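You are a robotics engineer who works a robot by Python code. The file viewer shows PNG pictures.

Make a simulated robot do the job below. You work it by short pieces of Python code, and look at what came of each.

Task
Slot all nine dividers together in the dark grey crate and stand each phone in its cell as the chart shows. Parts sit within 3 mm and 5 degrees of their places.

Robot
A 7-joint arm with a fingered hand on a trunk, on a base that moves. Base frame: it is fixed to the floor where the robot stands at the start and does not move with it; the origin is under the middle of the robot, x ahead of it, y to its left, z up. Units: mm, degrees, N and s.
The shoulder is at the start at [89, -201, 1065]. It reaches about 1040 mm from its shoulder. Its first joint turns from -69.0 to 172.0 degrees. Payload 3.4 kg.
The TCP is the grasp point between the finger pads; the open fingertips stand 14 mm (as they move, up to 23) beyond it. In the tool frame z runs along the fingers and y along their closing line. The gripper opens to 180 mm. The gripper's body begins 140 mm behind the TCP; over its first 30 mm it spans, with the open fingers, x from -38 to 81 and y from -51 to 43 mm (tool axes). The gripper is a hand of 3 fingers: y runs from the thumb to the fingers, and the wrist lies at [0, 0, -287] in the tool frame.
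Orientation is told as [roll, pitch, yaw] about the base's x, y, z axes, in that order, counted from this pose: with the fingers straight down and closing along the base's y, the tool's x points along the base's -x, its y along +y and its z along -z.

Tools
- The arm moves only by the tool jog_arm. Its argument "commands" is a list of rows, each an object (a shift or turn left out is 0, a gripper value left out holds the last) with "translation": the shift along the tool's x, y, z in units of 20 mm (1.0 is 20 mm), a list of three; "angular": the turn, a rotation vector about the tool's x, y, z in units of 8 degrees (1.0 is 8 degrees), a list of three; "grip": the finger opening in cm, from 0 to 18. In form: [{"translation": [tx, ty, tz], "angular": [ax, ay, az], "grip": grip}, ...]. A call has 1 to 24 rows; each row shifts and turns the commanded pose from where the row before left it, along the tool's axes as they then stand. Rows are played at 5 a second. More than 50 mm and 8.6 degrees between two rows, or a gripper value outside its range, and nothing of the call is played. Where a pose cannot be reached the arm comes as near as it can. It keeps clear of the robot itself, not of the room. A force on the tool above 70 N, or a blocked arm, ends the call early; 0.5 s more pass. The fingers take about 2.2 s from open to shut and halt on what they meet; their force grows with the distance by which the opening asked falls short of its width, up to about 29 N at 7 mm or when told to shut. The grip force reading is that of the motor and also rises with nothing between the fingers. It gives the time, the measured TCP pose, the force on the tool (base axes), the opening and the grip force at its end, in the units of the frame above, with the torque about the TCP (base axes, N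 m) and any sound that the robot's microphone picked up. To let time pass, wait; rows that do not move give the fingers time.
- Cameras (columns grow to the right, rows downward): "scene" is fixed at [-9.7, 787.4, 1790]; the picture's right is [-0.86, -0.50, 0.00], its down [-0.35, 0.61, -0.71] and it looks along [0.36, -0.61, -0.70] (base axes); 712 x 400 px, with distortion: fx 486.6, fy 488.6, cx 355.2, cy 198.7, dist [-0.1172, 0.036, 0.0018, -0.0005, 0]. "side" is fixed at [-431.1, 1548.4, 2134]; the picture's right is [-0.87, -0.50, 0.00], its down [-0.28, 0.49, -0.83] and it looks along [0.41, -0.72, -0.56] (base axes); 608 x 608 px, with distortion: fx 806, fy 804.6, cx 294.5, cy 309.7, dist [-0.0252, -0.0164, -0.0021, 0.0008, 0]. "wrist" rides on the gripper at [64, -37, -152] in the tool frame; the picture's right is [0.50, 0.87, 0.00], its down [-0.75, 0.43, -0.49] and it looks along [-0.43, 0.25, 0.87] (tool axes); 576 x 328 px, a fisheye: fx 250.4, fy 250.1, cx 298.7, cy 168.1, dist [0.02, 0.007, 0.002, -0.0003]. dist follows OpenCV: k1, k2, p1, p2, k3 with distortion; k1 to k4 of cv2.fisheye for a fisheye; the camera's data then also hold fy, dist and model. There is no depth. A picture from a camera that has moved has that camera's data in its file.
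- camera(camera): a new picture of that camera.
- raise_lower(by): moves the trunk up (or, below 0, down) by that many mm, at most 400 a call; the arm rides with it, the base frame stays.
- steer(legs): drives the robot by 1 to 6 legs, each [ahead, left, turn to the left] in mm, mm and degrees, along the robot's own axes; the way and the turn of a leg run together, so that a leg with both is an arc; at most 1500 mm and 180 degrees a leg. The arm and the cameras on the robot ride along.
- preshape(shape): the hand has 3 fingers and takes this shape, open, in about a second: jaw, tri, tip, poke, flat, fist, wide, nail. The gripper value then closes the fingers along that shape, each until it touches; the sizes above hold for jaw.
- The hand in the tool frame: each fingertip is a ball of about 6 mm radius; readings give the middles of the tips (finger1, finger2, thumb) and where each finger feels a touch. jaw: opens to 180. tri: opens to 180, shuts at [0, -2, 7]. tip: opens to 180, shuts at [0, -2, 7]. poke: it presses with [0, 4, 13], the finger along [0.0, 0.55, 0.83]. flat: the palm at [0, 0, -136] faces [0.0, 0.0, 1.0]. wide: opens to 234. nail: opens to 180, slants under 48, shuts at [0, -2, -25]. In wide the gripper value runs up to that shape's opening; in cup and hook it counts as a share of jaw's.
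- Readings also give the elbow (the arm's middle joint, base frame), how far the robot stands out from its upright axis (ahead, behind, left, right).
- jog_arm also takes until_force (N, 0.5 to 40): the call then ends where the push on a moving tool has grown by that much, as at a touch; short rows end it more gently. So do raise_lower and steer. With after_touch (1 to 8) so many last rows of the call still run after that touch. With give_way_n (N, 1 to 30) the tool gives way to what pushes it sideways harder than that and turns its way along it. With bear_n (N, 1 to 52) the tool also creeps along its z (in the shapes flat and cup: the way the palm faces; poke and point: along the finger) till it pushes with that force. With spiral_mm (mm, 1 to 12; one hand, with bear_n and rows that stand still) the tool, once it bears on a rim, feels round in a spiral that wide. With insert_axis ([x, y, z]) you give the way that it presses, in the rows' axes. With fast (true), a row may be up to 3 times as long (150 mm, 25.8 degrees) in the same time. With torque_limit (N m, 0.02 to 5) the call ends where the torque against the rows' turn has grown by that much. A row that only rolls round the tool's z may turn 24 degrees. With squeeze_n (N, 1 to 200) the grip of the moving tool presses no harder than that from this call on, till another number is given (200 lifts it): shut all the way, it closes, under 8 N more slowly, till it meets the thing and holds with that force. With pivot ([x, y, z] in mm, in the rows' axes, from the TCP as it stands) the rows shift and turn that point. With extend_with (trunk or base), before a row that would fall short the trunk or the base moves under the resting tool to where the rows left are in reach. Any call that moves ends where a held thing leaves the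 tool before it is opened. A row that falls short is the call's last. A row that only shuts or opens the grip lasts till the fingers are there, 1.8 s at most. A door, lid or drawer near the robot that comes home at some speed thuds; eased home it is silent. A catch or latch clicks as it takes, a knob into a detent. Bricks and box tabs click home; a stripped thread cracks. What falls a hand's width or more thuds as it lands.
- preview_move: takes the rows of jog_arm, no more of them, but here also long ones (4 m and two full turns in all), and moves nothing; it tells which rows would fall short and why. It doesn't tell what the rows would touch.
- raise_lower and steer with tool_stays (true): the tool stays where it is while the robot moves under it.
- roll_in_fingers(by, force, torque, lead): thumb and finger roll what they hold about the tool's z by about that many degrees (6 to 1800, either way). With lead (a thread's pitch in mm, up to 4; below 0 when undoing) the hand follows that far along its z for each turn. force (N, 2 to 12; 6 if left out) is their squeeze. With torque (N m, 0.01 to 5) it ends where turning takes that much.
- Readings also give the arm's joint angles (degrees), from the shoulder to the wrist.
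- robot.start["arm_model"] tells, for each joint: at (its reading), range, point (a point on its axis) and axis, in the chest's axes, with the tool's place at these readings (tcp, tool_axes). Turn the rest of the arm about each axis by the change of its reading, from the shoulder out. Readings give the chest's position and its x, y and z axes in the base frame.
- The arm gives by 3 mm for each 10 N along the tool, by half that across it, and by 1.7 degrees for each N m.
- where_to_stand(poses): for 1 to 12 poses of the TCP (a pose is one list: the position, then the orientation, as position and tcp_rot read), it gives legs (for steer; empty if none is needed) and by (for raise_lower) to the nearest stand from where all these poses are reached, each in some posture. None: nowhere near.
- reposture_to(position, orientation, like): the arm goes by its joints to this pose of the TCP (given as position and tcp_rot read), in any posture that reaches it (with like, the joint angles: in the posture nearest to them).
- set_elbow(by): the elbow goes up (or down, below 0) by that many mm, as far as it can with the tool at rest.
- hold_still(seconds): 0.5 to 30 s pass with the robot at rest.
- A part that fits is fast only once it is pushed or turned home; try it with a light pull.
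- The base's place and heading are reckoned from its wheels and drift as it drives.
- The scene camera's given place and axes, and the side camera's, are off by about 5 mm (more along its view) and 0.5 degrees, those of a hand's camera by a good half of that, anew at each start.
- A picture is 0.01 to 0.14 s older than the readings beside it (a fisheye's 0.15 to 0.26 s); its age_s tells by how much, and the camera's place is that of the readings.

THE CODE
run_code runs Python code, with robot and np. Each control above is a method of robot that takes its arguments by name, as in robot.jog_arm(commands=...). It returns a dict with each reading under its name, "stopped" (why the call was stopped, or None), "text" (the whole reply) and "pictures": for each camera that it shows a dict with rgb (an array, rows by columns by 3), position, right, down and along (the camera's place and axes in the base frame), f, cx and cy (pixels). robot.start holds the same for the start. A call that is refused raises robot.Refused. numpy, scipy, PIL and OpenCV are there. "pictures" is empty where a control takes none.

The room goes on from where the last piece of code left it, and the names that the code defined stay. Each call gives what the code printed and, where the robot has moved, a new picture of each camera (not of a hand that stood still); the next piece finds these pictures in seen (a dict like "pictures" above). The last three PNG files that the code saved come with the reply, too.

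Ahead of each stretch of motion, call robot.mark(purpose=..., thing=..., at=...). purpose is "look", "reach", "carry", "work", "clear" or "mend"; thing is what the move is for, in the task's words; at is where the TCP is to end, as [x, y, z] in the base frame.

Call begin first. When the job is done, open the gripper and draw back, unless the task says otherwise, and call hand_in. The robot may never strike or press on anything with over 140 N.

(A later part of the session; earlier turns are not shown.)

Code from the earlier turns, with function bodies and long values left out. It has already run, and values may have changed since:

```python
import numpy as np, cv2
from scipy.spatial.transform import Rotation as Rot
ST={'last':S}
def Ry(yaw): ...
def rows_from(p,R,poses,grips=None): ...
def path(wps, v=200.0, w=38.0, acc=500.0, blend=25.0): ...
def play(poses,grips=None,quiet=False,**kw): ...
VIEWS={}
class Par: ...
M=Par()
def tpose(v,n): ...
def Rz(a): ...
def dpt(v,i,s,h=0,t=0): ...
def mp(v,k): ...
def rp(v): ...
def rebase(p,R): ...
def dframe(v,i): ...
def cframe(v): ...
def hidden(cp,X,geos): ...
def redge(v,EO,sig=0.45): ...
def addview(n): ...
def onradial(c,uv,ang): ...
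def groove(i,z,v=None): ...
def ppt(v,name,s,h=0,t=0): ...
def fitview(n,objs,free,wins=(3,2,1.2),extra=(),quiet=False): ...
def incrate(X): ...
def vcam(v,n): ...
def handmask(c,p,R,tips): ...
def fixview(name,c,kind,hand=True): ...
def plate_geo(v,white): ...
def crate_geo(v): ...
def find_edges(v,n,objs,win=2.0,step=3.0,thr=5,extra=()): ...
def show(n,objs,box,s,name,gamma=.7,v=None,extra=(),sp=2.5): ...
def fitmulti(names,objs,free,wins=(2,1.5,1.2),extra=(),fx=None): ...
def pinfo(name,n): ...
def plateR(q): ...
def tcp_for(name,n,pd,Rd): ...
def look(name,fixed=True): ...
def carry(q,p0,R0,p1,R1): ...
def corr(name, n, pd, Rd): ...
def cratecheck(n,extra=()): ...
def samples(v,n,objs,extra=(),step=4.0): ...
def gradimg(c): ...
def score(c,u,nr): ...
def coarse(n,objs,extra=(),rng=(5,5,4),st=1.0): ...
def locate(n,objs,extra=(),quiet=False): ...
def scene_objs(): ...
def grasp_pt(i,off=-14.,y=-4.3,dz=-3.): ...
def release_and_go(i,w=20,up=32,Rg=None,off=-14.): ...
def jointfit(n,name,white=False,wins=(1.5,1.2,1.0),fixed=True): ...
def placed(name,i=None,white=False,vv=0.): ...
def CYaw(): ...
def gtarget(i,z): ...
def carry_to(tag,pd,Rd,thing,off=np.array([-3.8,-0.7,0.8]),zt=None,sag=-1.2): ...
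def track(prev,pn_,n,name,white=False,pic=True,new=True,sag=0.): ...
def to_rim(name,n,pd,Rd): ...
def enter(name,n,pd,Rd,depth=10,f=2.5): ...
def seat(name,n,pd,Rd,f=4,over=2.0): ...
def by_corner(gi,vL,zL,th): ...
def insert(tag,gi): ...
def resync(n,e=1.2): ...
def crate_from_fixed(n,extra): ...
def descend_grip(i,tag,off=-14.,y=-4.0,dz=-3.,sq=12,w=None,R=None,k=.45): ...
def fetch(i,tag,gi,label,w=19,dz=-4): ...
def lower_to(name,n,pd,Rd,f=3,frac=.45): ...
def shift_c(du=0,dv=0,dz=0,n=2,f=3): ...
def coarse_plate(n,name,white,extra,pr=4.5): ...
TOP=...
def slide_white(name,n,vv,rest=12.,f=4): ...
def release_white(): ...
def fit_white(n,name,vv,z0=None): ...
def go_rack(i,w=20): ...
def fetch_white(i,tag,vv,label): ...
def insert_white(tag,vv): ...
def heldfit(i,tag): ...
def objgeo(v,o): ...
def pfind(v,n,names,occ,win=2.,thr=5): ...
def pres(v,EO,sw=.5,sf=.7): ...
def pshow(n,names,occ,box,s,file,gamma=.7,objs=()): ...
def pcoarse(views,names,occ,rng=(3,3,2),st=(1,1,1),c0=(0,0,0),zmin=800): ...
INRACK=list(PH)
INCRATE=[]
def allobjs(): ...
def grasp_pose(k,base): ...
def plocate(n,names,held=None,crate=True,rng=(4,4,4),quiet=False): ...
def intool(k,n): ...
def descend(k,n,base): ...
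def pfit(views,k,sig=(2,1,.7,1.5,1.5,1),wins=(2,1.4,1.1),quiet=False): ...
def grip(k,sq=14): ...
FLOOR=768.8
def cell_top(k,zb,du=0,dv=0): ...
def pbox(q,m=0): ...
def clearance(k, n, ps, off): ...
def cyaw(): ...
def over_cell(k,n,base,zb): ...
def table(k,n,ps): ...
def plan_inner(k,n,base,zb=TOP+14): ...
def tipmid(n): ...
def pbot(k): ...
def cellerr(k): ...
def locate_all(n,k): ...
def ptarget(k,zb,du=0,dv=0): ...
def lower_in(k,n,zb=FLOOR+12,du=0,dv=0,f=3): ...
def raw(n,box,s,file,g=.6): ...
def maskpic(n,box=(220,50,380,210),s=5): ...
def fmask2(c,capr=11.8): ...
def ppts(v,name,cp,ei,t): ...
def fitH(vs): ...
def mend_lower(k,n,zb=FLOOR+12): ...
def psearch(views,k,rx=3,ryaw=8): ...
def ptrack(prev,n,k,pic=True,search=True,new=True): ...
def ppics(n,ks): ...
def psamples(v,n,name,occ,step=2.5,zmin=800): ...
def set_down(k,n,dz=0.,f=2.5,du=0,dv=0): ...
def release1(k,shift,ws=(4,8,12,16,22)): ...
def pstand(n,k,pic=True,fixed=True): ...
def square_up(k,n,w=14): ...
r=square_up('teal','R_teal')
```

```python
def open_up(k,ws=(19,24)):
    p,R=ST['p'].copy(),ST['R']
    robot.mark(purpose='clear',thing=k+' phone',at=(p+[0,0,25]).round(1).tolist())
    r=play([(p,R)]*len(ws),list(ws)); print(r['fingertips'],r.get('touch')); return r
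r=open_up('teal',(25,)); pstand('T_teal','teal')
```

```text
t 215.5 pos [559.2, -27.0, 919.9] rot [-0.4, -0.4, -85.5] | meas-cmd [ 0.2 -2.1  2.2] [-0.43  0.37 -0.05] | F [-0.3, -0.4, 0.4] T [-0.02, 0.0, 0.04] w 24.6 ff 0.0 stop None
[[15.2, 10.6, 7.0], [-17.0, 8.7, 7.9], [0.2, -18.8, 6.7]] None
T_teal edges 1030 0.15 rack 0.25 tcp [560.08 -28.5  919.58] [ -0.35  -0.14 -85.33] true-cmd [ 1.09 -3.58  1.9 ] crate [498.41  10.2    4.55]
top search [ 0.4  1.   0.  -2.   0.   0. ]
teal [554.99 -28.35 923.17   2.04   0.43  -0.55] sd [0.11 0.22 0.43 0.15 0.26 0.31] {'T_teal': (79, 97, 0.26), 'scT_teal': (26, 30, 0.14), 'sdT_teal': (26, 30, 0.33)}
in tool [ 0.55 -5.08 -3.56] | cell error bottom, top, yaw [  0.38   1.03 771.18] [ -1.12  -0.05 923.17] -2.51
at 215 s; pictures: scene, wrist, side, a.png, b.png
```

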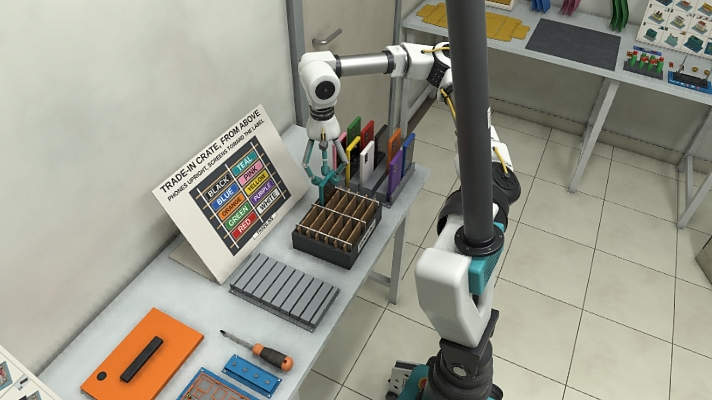

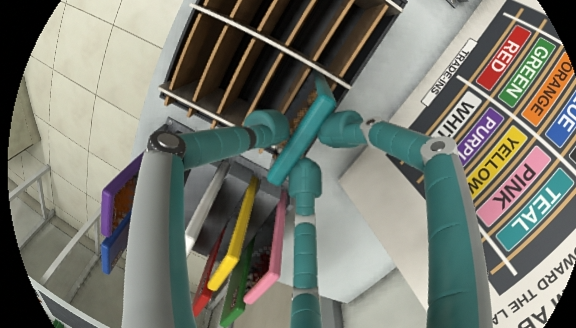

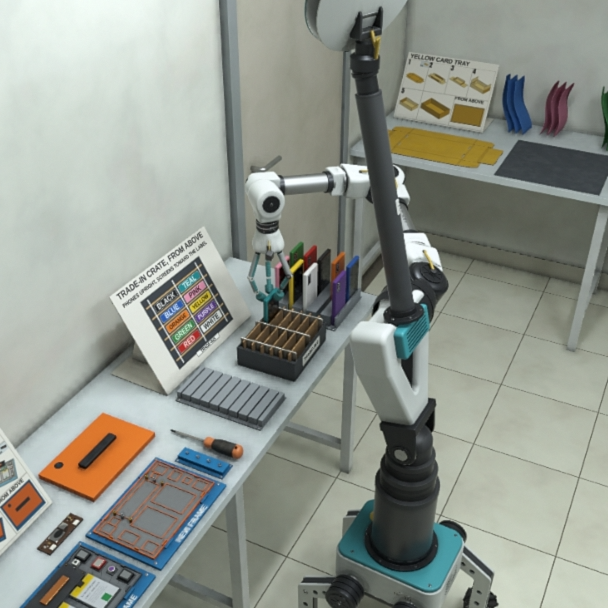

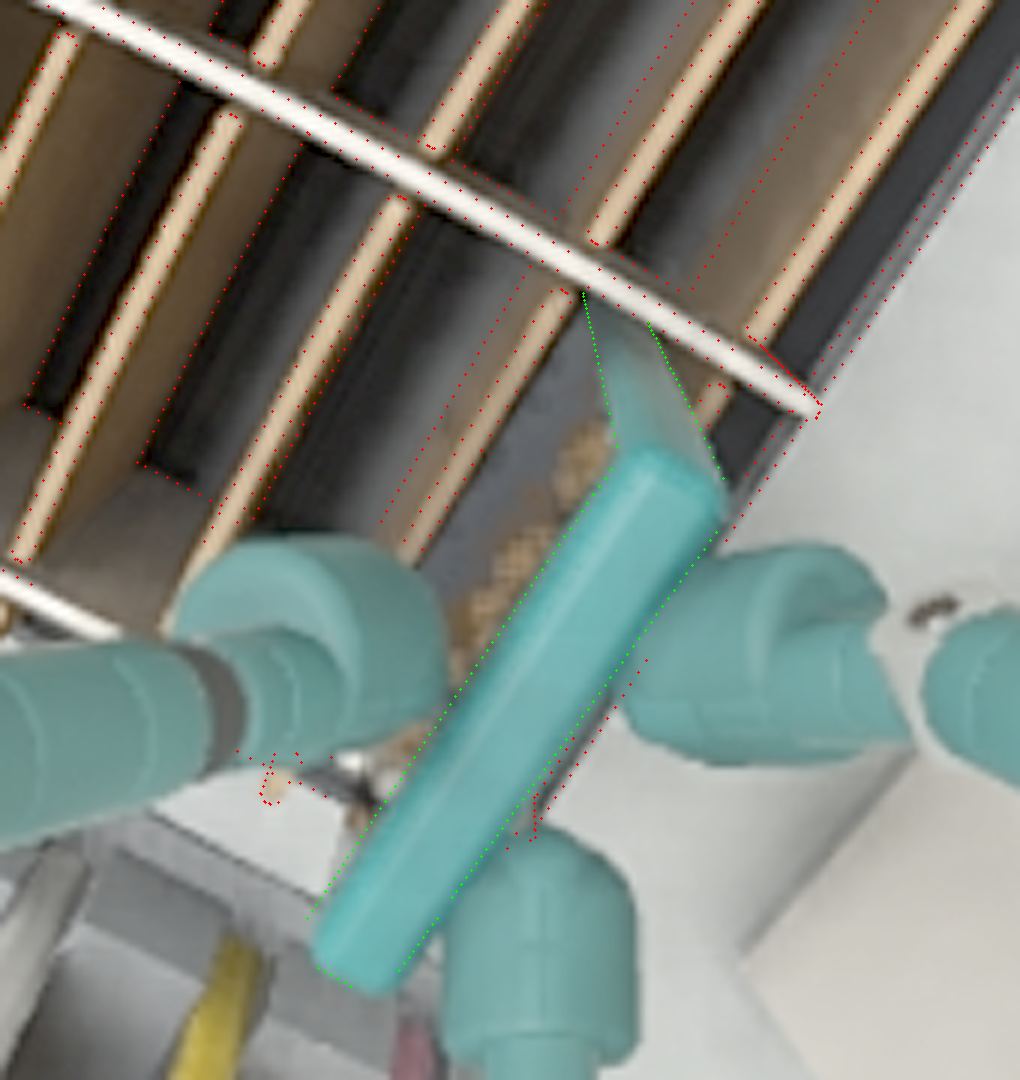

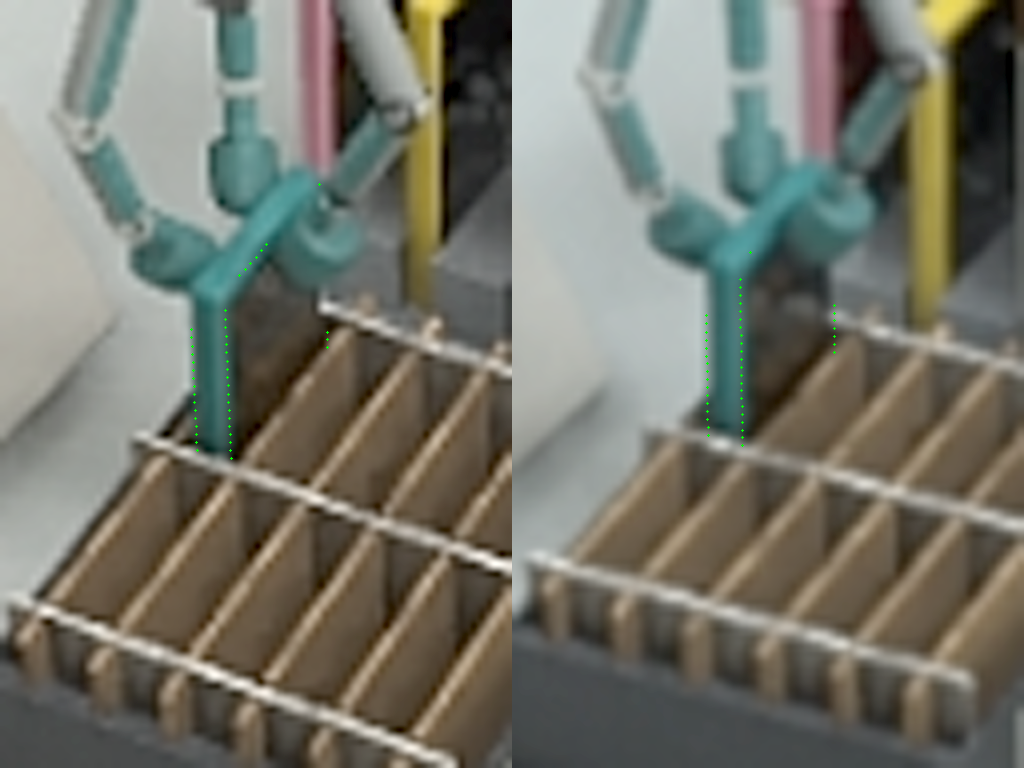

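```python
INCRATE.append('teal'); M.v['teal'][4:]=0
OFFR={270:np.array([-1.6,-5.3,1.5]),90:np.array([-1.0,-4.0,1.5])}; DEPTH=6.5
def plan_reach(k,base):
    pg,Rg=grasp_pose(k,base); ph=pg-OFFR[base]+[0,0,21]; s=ST['p']; a=s+[0,0,30]; b=ph+[0,0,13]; mid=(a+b)/2+[0,0,14]
    Rm=Rot.from_matrix([ST['R'],Rg]).mean().as_matrix()
    return path([(a,ST['R']),(mid,Rm),(b,Rg),(ph,Rg)],v=170,acc=220,blend=12),pg
def reach(k,base):
    ps,pg=plan_reach(k,base); z0=ST['p'][2]; gs=[]; up=False
    for p,R in ps: up=up or p[2]>z0+16; gs.append(34 if up else None)
    t=robot.preview_move(commands=rows_from(ST['p'],ST['R'],ps[:24]))['text']; assert 'every row is in reach' in t,t
    robot.mark(purpose='reach',thing=k+' phone',at=pg.round(1).tolist())
    r=play(ps+[ps[-1]],gs+[34]); n='A_'+k
    look(n); plocate(n,INRACK,crate=False); print(k,'in tool',intool(k,n),r['joint angles'])
    pshow(n,INRACK+INCRATE,allobjs(),(130,0,470,300),3,'a.png'); return r
ps,pg=plan_reach('pink',270); print(np.array([p for p,R in ps]).round(0))
r=reach('pink',270)
```

```text
[[ 559.  -25.  922.]
 [ 559.  -25.  934.]
 [ 562.  -31.  948.]
 [ 571.  -56.  954.]
 [ 583.  -85.  960.]
 [ 595. -115.  963.]
 [ 607. -145.  959.]
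 [ 617. -170.  956.]
 [ 624. -187.  952.]
 [ 625. -191.  944.]
 [ 625. -191.  940.]]
t 218.2 pos [626.3, -193.8, 943.4] rot [-0.3, -0.2, -87.0] | meas-cmd [ 0.9 -2.4  3.3] [-0.21  0.29  0.27] | F [0.4, 0.0, 0.4] T [-0.05, 0.02, -0.02] w 34.2 ff 0.0 stop None
{'purple': (76, 76, 0.1), 'white': (100, 114, 0.22), 'yellow': (35, 35, 0.08), 'pink': (83, 86, 0.18), 'blue': (59, 59, 0.18), 'orange': (83, 94, 0.16), 'black': (17, 17, 0.37), 'red': (59, 60, 0.2), 'green': (52, 52, 0.16)} crate None
A_pink tcp [ 627.02 -197.33  944.96] [ -0.32  -0.17 -87.05] true-cmd [ 1.66 -5.88  4.9 ] [-0.19  0.31  0.21] true-meas [ 0.72 -3.53  1.56]
pink in tool [ 0.84 -7.29 24.94] [128.5, 61.8, -101.5, 84.7, -79.5, 102.5, -160.1]
at 218 s; pictures: scene, wrist, side, a.png
```

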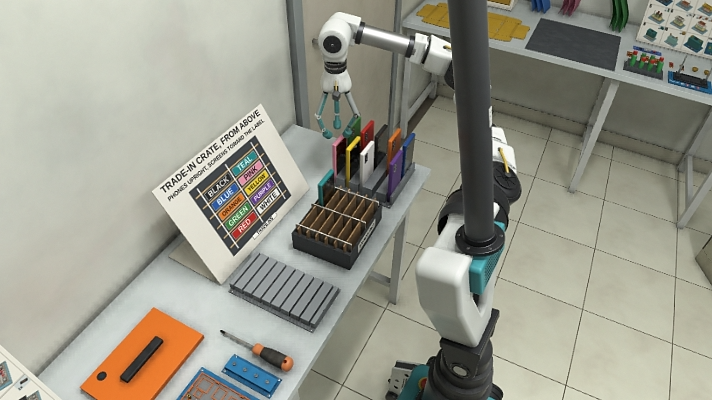

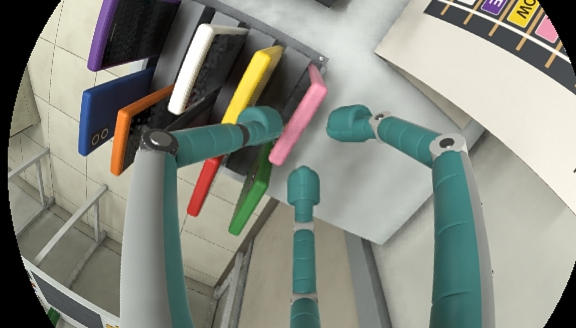

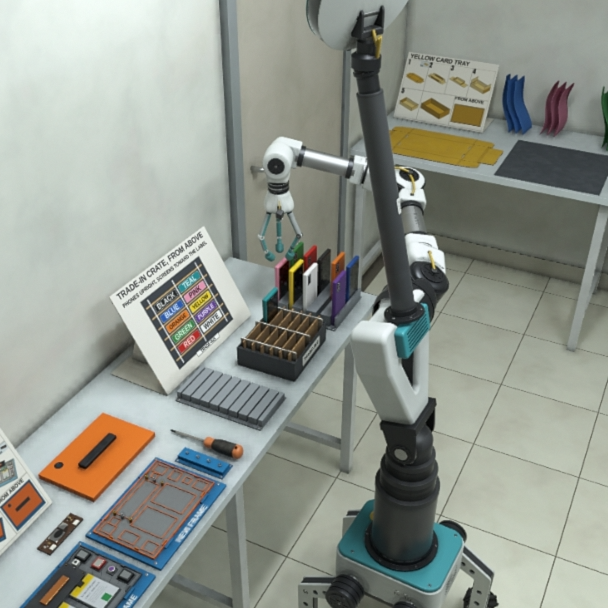

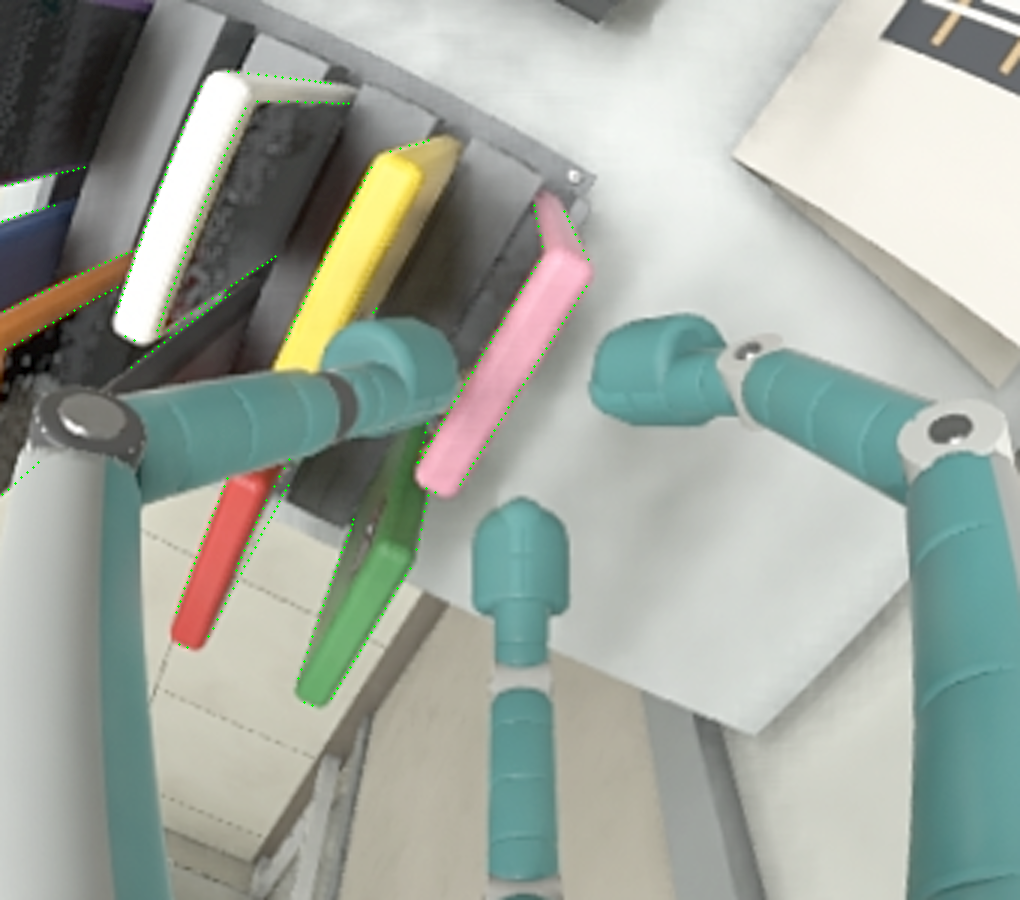

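```python
YG=5.2
def grasp_pose(k,base):
    q=M.v[k]; R=Ry(q[3]+base); return q[:3]+R[:,1]*YG+[0,0,7-DEPTH],R
def take(k,base,sq=9,ez=1.7):
    n='A_'+k; p,R=tpose(M.v,n); c=VIEWS[n]; pg,Rg=grasp_pose(k,base); pn=pg+(c['cp']-p); pn[2]=pg[2]-ez; Rn=ST['R']
    d=(pn-ST['p'])@Rn
    if abs(d[1])<.7 and abs(d[0])<1.3: pn[:2]=ST['p'][:2]
    mid=pn.copy(); mid[2]=ST['p'][2]-7
    robot.mark(purpose='reach',thing=k+' phone',at=pg.round(1).tolist())
    ps=path([(mid,Rn),(pn,Rn)],v=25,acc=100,blend=2); r=play(ps,until_force=3)
    if r['stopped']: return r
    r=play([(pn,Rn)]*2,[0,0],squeeze_n=sq); print(r['fingertips'],r.get('touch'))
    n='H_'+k; look(n); plocate(n,[x for x in INRACK if x!=k],crate=len(INRACK)<5); psearch([n],k,rx=2,ryaw=4); pfit([n,'sc'+n,'sd'+n],k,sig=(1.5,1,.4,2,.5,.7),wins=(1.5,1.2,1.0)); print('in tool',intool(k,n))
    pshow(n,INRACK,allobjs(),(215,20,385,200),5,'a.png',.55); return r
r=take('pink',270)
```

```text
t 219.8 pos [624.2, -192.1, 923.8] rot [-0.3, -0.2, -87.1] | meas-cmd [ 1.1 -1.3  4.9] [-0.21  0.29  0.17] | F [0.0, 0.3, 0.0] T [-0.02, 0.02, -0.01] w 34.2 ff 0.1 stop None
t 221.5 pos [623.6, -192.8, 922.8] rot [-0.3, -0.2, -87.0] | meas-cmd [ 0.5 -2.   3.9] [-0.21  0.29  0.27] | F [0.4, -0.4, 0.3] T [-0.01, -0.03, -0.03] w 15.9 ff 8.5 stop None
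[[5.7, 6.4, 5.2], [-5.0, 5.8, 6.2], [-0.3, -15.8, 6.5]] [[4.6, 2.5, 6.0], [-4.1, 1.2, 6.3], [0.5, -12.0, 6.8]]
{'purple': (83, 85, 0.12), 'white': (121, 129, 0.27), 'yellow': (37, 37, 0.13), 'blue': (63, 63, 0.18), 'orange': (105, 105, 0.17), 'black': (18, 20, 0.45), 'red': (32, 34, 0.34), 'green': (55, 55, 0.17)} crate None
H_pink tcp [ 624.54 -196.31  922.78] [ -0.31  -0.14 -87.02] true-cmd [ 1.44 -5.49  3.92] [-0.16  0.3   0.25] true-meas [ 0.94 -3.51 -0.02]
top search [-0.8  0.   0.   0.   0.   0. ]
pink [ 618.75 -196.35  920.03    2.42    0.     -0.51] sd [0.09 0.23 0.34 0.14 0.28 0.28] {'H_pink': (74, 79, 0.19), 'scH_pink': (34, 37, 0.14), 'sdH_pink': (25, 29, 0.22)}
in tool [ 0.27 -5.76  2.79]
at 221 s; pictures: scene, wrist, side, a.png
```

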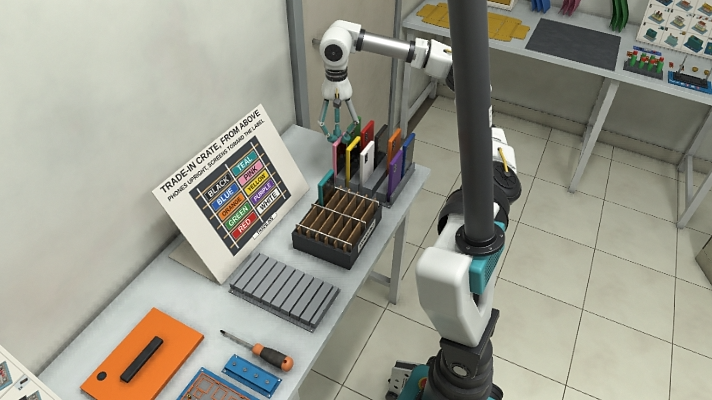

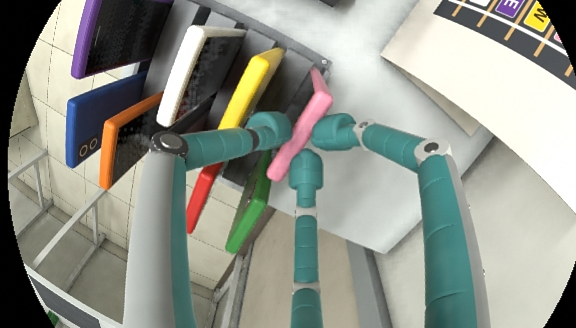

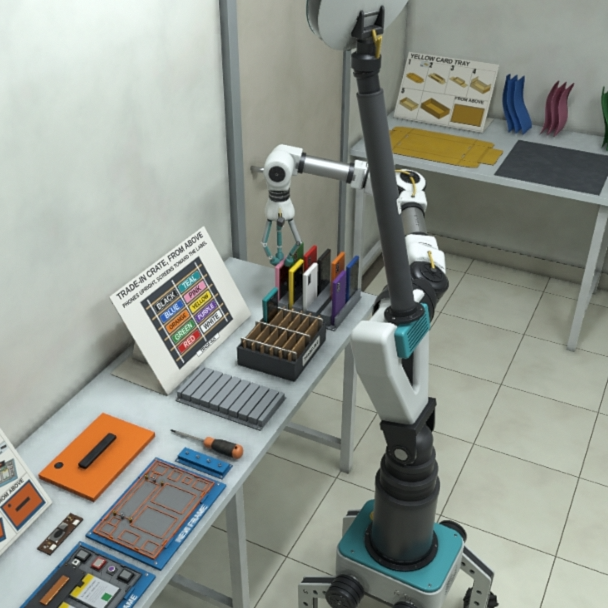

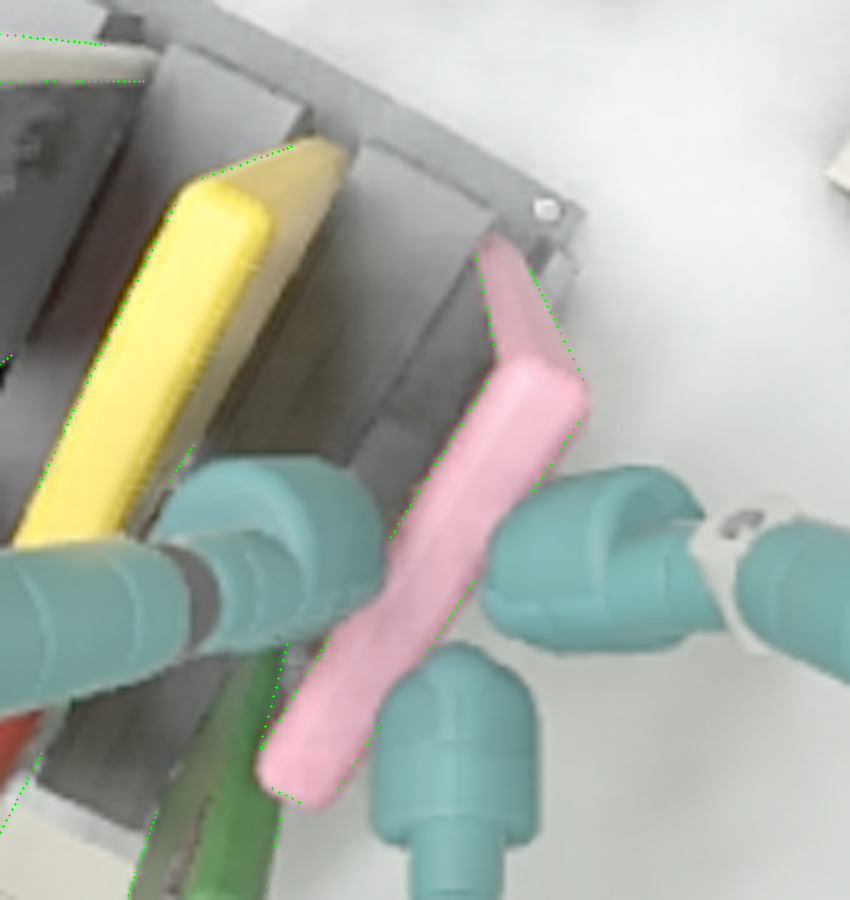

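```python
def measure_hold(k,n):
    look(n); plocate(n,[x for x in INRACK if x!=k],crate=len(INRACK)<5); psearch([n],k,rx=2,ryaw=4); pfit([n,'sc'+n,'sd'+n],k,sig=(1.5,1,.4,2,.5,.7),wins=(1.5,1.2,1.0)); print('in tool',intool(k,n))
    pshow(n,INRACK,allobjs(),(215,20,385,200),5,'a.png',.55)
def deeper(k,dz,sq=9):
    p,R=ST['p'].copy(),ST['R']; robot.mark(purpose='mend',thing=k+' phone',at=(p-[0,0,dz]).round(1).tolist())
    r=play([(p,R),(p-[0,0,dz/2],R),(p-[0,0,dz],R),(p-[0,0,dz],R),(p-[0,0,dz],R)],[26,26,26,0,0],squeeze_n=sq); print(r['fingertips'],r.get('touch'))
    measure_hold(k,'H_'+k)
deeper('pink',2.8)
```

```text
t 223.8 pos [623.3, -192.1, 920.0] rot [-0.3, -0.2, -87.0] | meas-cmd [ 0.2 -1.3  3.9] [-0.21  0.29  0.27] | F [-0.4, -1.5, 1.0] T [-0.02, -0.03, 0.0] w 13.9 ff 8.5 stop None
[[12.8, 8.4, 7.1], [-5.6, 5.2, 8.0], [0.2, -18.1, 7.7]] [None, [-5.5, 0.1, 7.8], [0.3, -12.6, 7.6]]
{'purple': (87, 88, 0.12), 'white': (121, 128, 0.26), 'yellow': (32, 32, 0.15), 'blue': (63, 63, 0.16), 'orange': (103, 105, 0.16), 'black': (15, 15, 0.23), 'red': (35, 37, 0.29), 'green': (56, 56, 0.17)} crate None
H_pink tcp [ 624.55 -195.82  920.67] [ -0.33  -0.11 -87.03] true-cmd [ 1.45 -5.    4.61] [-0.12  0.33  0.23] true-meas [ 1.25 -3.72  0.67]
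top search [-0.2  0.   0.   1.   0.   0. ]
pink [ 618.4  -195.97  920.02    3.13   -0.04   -0.85] sd [0.08 0.24 0.34 0.14 0.29 0.26] {'H_pink': (82, 89, 0.26), 'scH_pink': (34, 36, 0.18), 'sdH_pink': (24, 25, 0.18)}
in tool [ 0.17 -6.14  0.69]
at 224 s; pictures: scene, wrist, side, a.png
```

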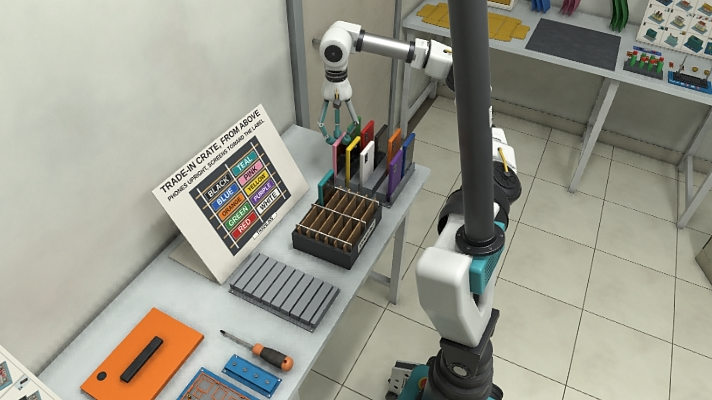

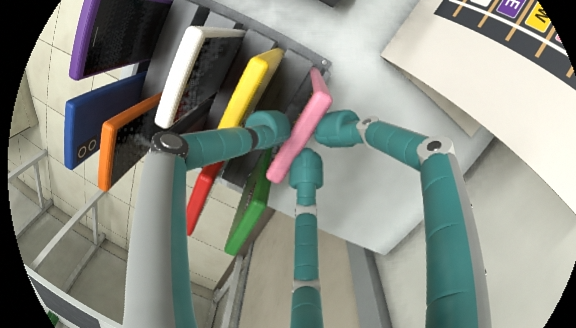

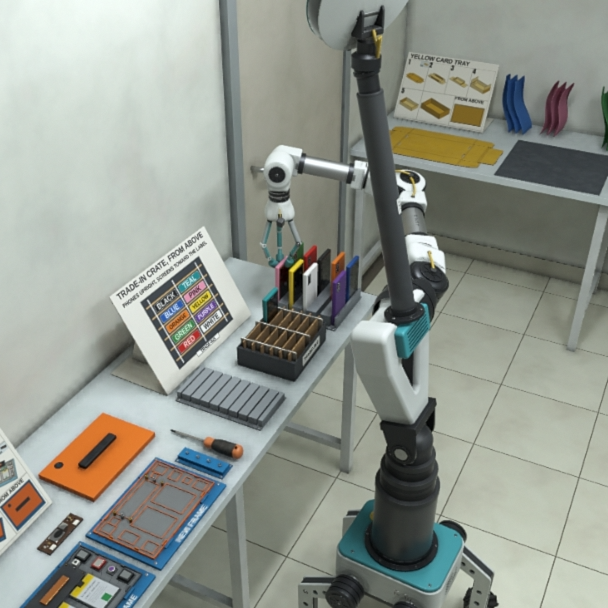

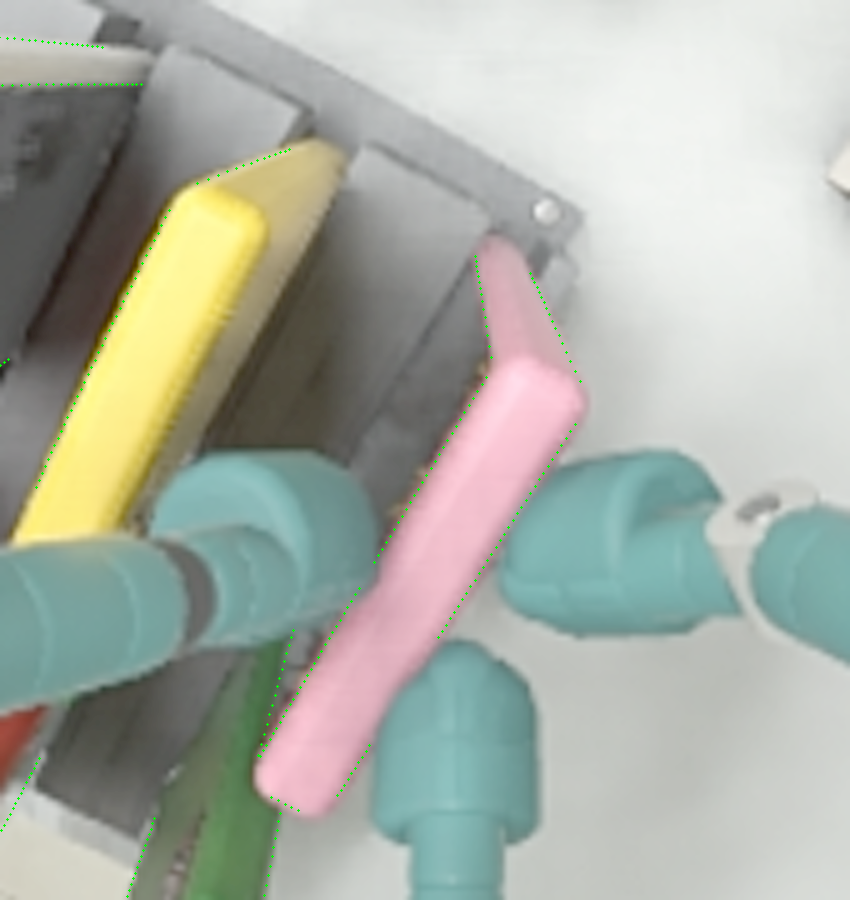

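```python
r=play([(ST['p'],ST['R'])]*3,[0,0,0],squeeze_n=11); print(r['fingertips'],r.get('touch'))
measure_hold('pink','H_pink')
```

```text
t 224.7 pos [623.9, -192.5, 919.4] rot [-0.3, -0.2, -87.1] | meas-cmd [ 0.8 -1.7  3.3] [-0.21  0.29  0.17] | F [-0.2, -0.9, 0.4] T [-0.02, 0.0, -0.01] w 13.9 ff 10.6 stop None
[[6.8, 4.9, 5.1], [-3.0, 5.2, 7.2], [0.3, -14.7, 7.1]] [[4.8, 2.9, 5.4], [-0.8, 1.7, 6.7], [-0.1, -12.1, 7.6]]
{'purple': (88, 88, 0.13), 'white': (127, 130, 0.24), 'yellow': (37, 37, 0.11), 'blue': (63, 63, 0.18), 'orange': (104, 105, 0.16), 'black': (27, 31, 0.27), 'red': (29, 32, 0.37), 'green': (57, 57, 0.18)} crate None
H_pink tcp [ 624.54 -195.78  920.04] [ -0.34  -0.16 -87.09] true-cmd [ 1.45 -4.96  3.98] [-0.18  0.33  0.18] true-meas [ 0.64 -3.28  0.64]
top search [0.4 0.  0.  0.  0.  0. ]
pink [ 618.81 -195.71  920.01    3.54   -0.1    -0.86] sd [0.09 0.26 0.34 0.14 0.3  0.25] {'H_pink': (67, 72, 0.18), 'scH_pink': (32, 35, 0.17), 'sdH_pink': (23, 23, 0.24)}
in tool [ 0.36 -5.72  0.06]
at 225 s; pictures: scene, wrist, side, a.png
```

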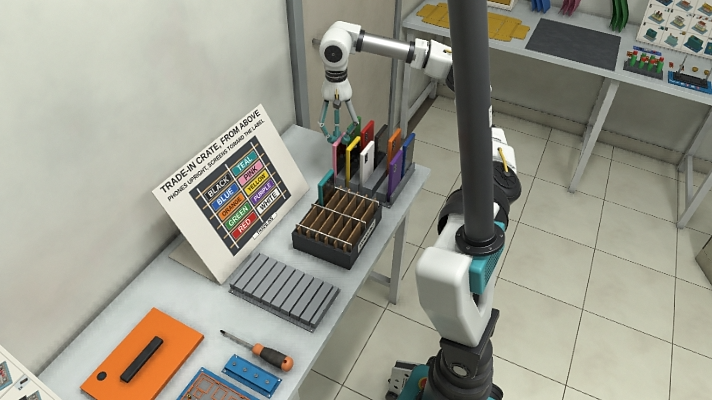

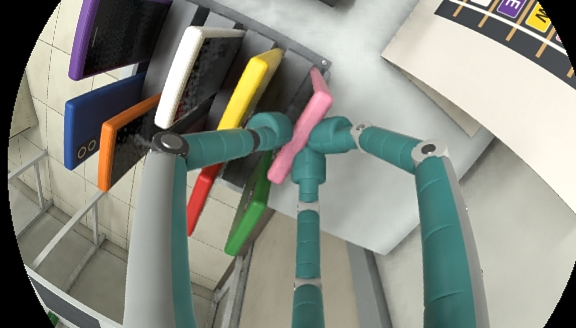

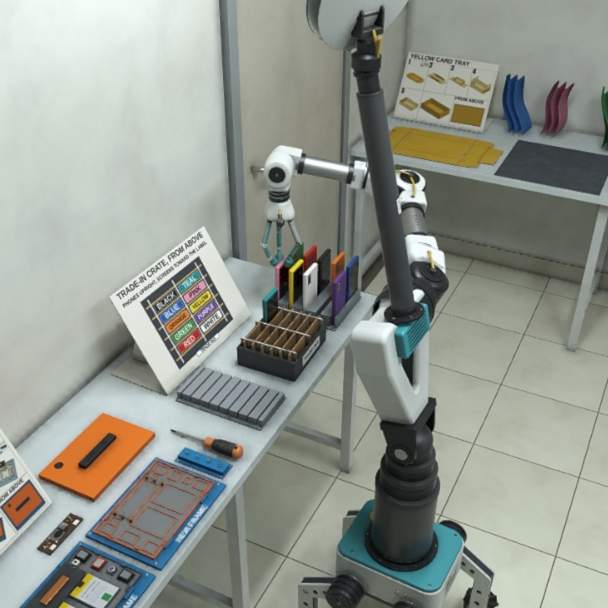

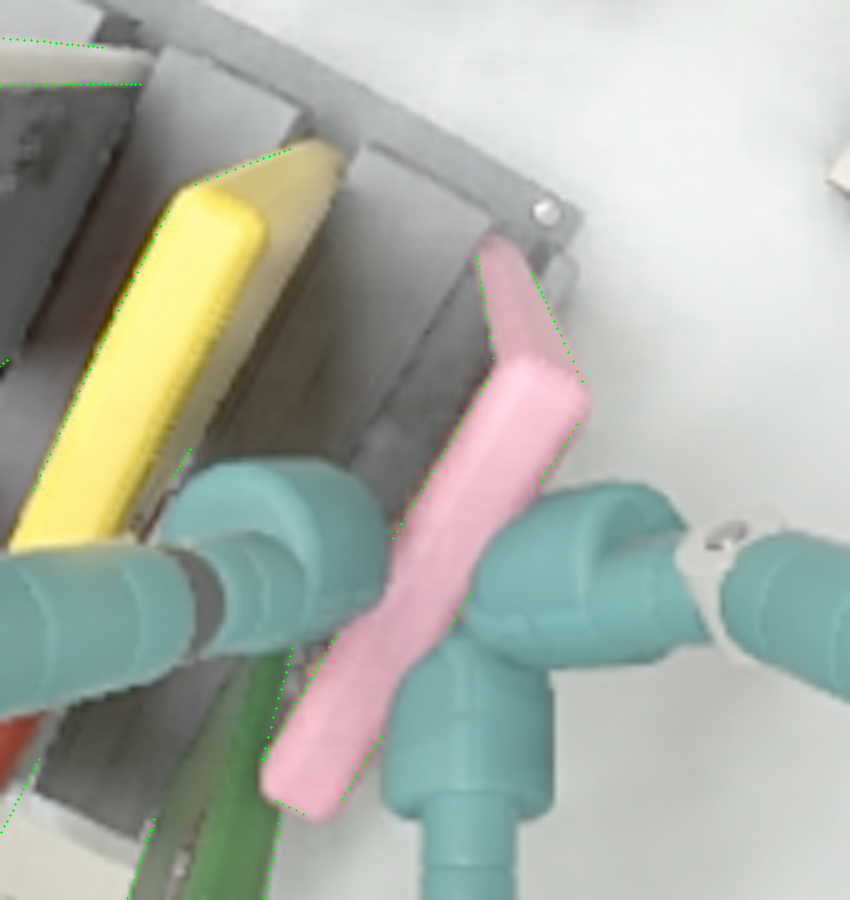

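```python
OFFC=np.array([0.,-3.7,2.8])
def over_cell(k,n,base,zb):
    R1=Ry(cyaw()+base-1.0); it=intool(k,n)+[.6,0,0]; it[1]=min(it[1]-1.0,-6.5)
    return cell_top(k,zb)-R1@it-OFFC,R1
def plan_over(k,n,base,zb=TOP+14,clear=16,v=140):
    p1,R1=over_cell(k,n,base,zb); s=ST['p']; R_=ST['R']; zt=s[2]+152+clear+3
    a=np.r_[s[:2],zt-6]; b=np.r_[p1[:2],zt-6]; L=np.linalg.norm(b-a); d=(b-a)/L
    Rq=lambda f:Rot.from_matrix([R_,R1]).mean([1-f,f]).as_matrix()
    return path([(s+[0,0,40],R_),(a,R_),(a+d*25+[0,0,10],Rq(.1)),(b-d*25+[0,0,10],Rq(.9)),(b,R1),(p1,R1)],v=v,acc=170,blend=12)
def do_carry(k,ps,minc=9):
    n='H_'+k; c=clearance(k,n,ps,OFFC); print('rows',len(ps),'clearance',c.min(0).round(1)); assert c.min()>minc
    t=robot.preview_move(commands=rows_from(ST['p'],ST['R'],ps[::2]+ps[-1:])[:24])['text']; assert 'every row is in reach' in t,t
    robot.mark(purpose='carry',thing=k+' phone',at=ps[-1][0].round(1).tolist())
    r=play(ps+[ps[-1]]*1); print(r['fingertips'],r.get('touch'),r['joint angles']); INRACK.remove(k)
    ptrack(n,'C_'+k,k); return r
ps=plan_over('pink','H_pink',270); c=table('pink','H_pink',ps)
```

```text
[[ 623 -191  919  273   23   72]
 [ 623 -191  929  273   23   72]
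 [ 623 -191  944  273   23   72]
 [ 623 -191  966  273   23   72]
 [ 623 -191  993  273   23   72]
 [ 623 -191 1020  273   23   72]
 [ 623 -191 1047  273   23   78]
 [ 623 -190 1073  273   24   92]
 [ 614 -175 1088  273   31  104]
 [ 602 -151 1091  273   27   98]
 [ 589 -127 1091  273   22   93]
 [ 577 -104 1091  273   20   93]
 [ 564  -80 1091  273   19   93]
 [ 551  -56 1091  273   18   93]
 [ 539  -34 1084  274   12   86]
 [ 536  -27 1062  274    7   64]
 [ 536  -27 1040  274    8   42]
 [ 536  -27 1024  274    8   26]
 [ 536  -27 1015  274    8   17]
 [ 536  -27 1012  274    8   14]]
at 225 s; pictures: none, as the robot has not moved
```

```python
M.v['pink'][5]+=.45
ps=plan_over('pink','H_pink',270,v=125); r=do_carry('pink',ps,minc=7)
```

```text
rows 21 clearance [ 8.1 13.9]
t 229.3 pos [536.7, -28.4, 1017.5] rot [-0.2, -0.2, -86.3] | meas-cmd [ 1.  -1.2  5.7] [-0.21  0.19  0.15] | F [0.0, 0.2, -2.2] T [0.02, -0.04, -0.02] w 14.8 ff 10.9 stop None
[[8.5, 2.7, 6.1], [-2.9, 3.3, 7.1], [-0.1, -17.0, 6.7]] [[5.8, 0.3, 5.9], [-0.9, 1.0, 6.2], [-0.7, -12.8, 6.7]] [139.5, 51.7, -101.3, 101.6, -64.9, 102.9, -132.9]
C_pink edges 958 0.13 rack 0.25 tcp [ 537.39  -31.62 1019.18] [ -0.27  -0.14 -86.35] true-cmd [ 1.67 -4.41  7.33] crate [498.49  10.07   4.62]
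top search [0.6 0.  0.  3.  0.  0. ]
pink [ 530.23  -30.9  1019.99    7.93   -0.66   -0.77] sd [0.11 0.27 0.44 0.14 0.21 0.13] {'C_pink': (66, 67, 0.19), 'scC_pink': (78, 81, 0.17), 'sdC_pink': (75, 83, 0.21)}
change in hand [ 0.3   0.84  0.84  3.65 -0.58 -0.29] in tool [ 1.17 -7.11 -0.77] | cell error bottom, top, yaw [  3.25  -2.15 868.01] [   1.11   -0.52 1019.99] 3.31
at 229 s; pictures: scene, wrist, side, a.png, b.png
```

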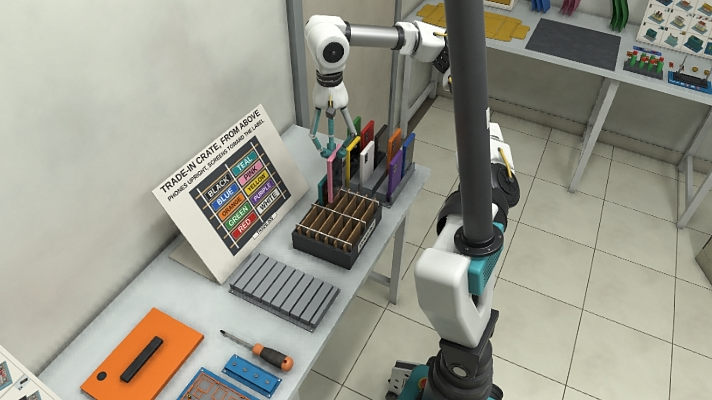

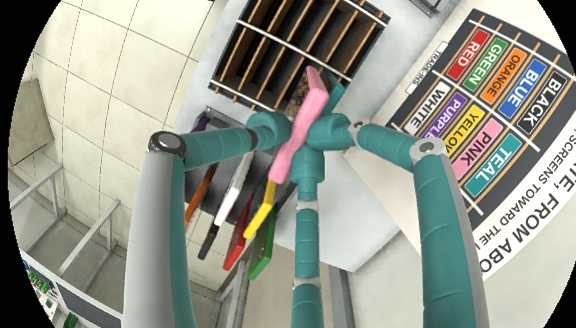

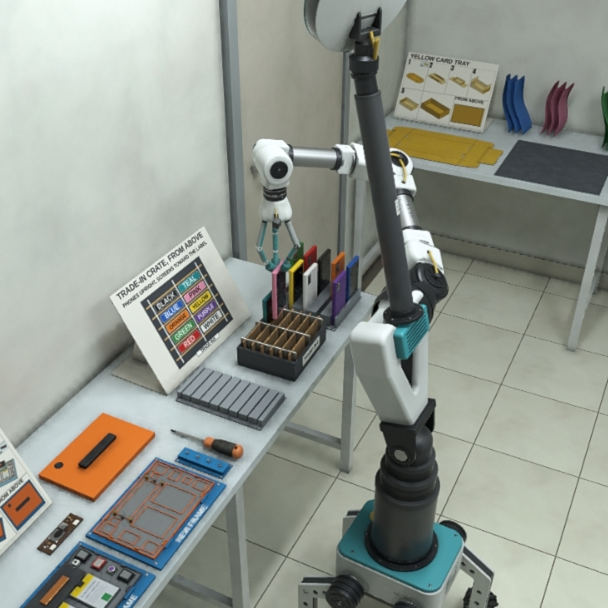

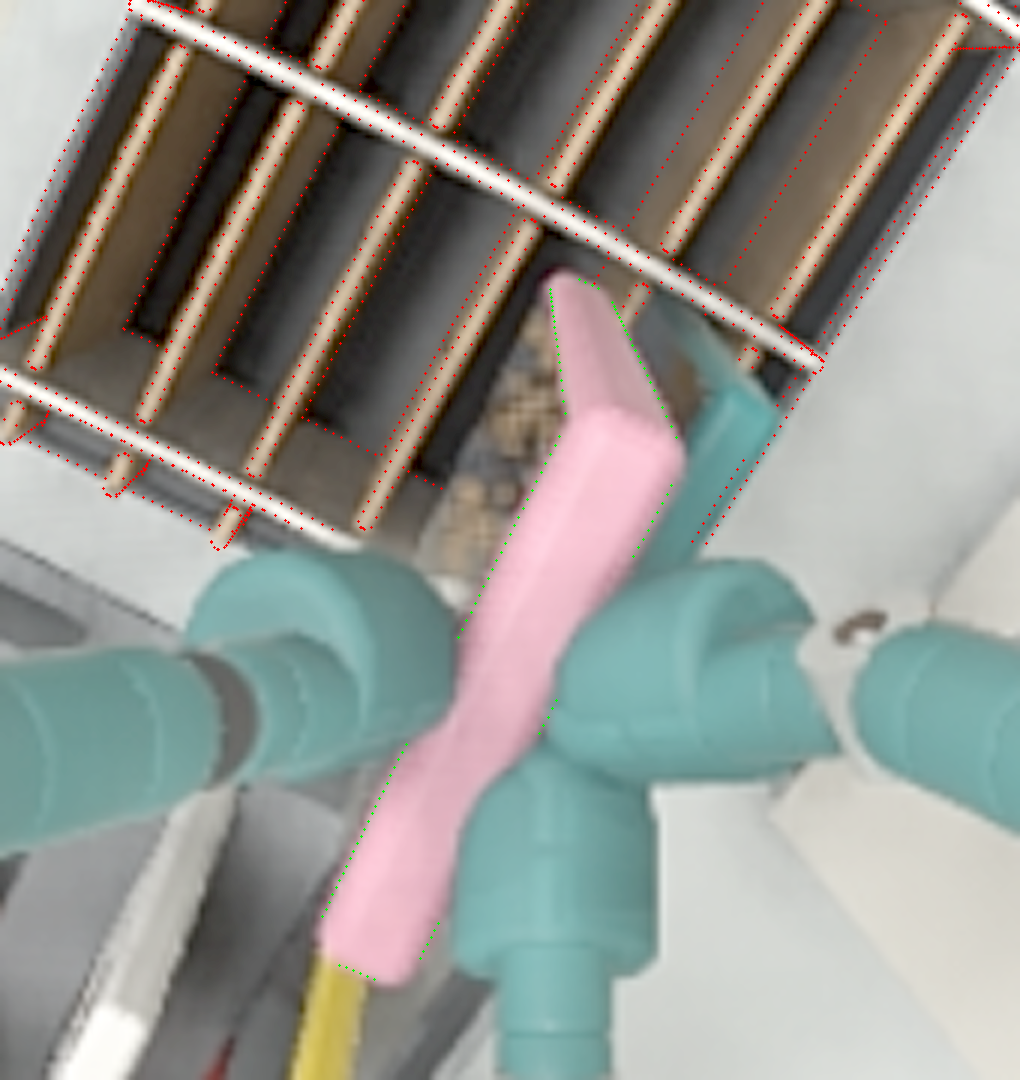

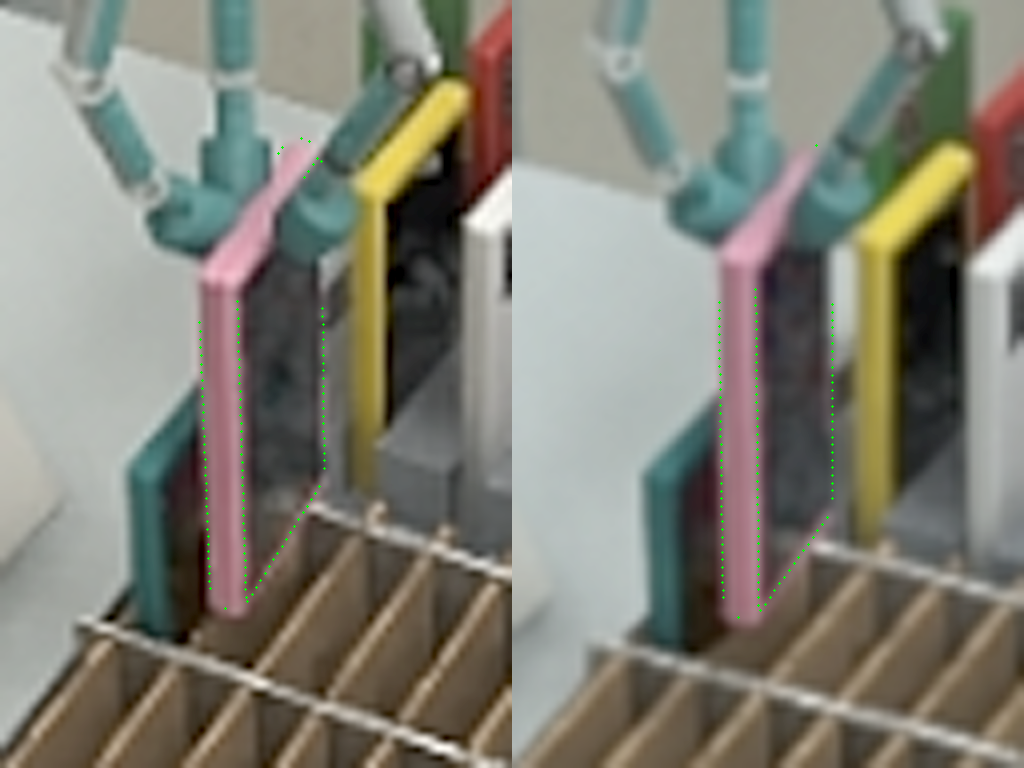

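```python
M.v['pdim'][2]=154; YB=1.2
def ptarget(k,zb,du=0,dv=0):
    yaw=cyaw()+180*round((M.v[k][3]-cyaw())/180)+YB; return cell_top(k,zb,du,dv),Rz(yaw)
def lower_in(k,n,zb=FLOOR+12,du=0,dv=0,f=3):
    pn,Rn=corr(k,n,*ptarget(k,zb,du,dv)); mid=pn.copy(); mid[2]=ST['p'][2]-5
    robot.mark(purpose='carry',thing=k+' phone into its cell',at=pn.round(1).tolist())
    ps=path([(mid,Rn),(pn,Rn)],v=25,w=8,acc=70,blend=2)
    return play(ps+[ps[-1]],until_force=f)
M.v['pink'][5]+=.15
r=lower_in('pink','C_pink',FLOOR+13,du=-.5); print(r['fingertips'])
ptrack('C_pink','E_pink','pink',search=False)
```

```text
t 234.0 pos [534.1, -30.0, 931.6] rot [-1.0, 0.2, -88.3] | meas-cmd [ 0.1 -2.9  4. ] [-0.42  0.32  0.26] | F [0.2, 0.7, -2.5] T [-0.01, -0.04, -0.01] w 14.8 ff 11.2 stop None
[[8.5, 2.7, 6.1], [-2.9, 3.3, 7.1], [0.0, -17.6, 5.8]]
E_pink edges 985 0.14 rack 0.28 tcp [533.95 -31.67 930.7 ] [ -0.89   0.39 -88.22] true-cmd [-0.08 -4.59  3.13] crate [498.45  10.03   4.58]
pink [527.02 -30.46 932.29   6.85  -0.34   0.39] sd [0.1  0.27 0.45 0.14 0.22 0.22] {'E_pink': (63, 66, 0.18), 'scE_pink': (31, 32, 0.16), 'sdE_pink': (31, 36, 0.17)}
change in hand [ 0.44  0.27  0.69  0.79 -0.26  0.43] in tool [ 1.43 -6.91 -1.47] | cell error bottom, top, yaw [ -2.98  -0.73 778.3 ] [ -1.98   0.23 932.29] 2.27
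at 234 s; pictures: scene, wrist, side, a.png, b.png
```

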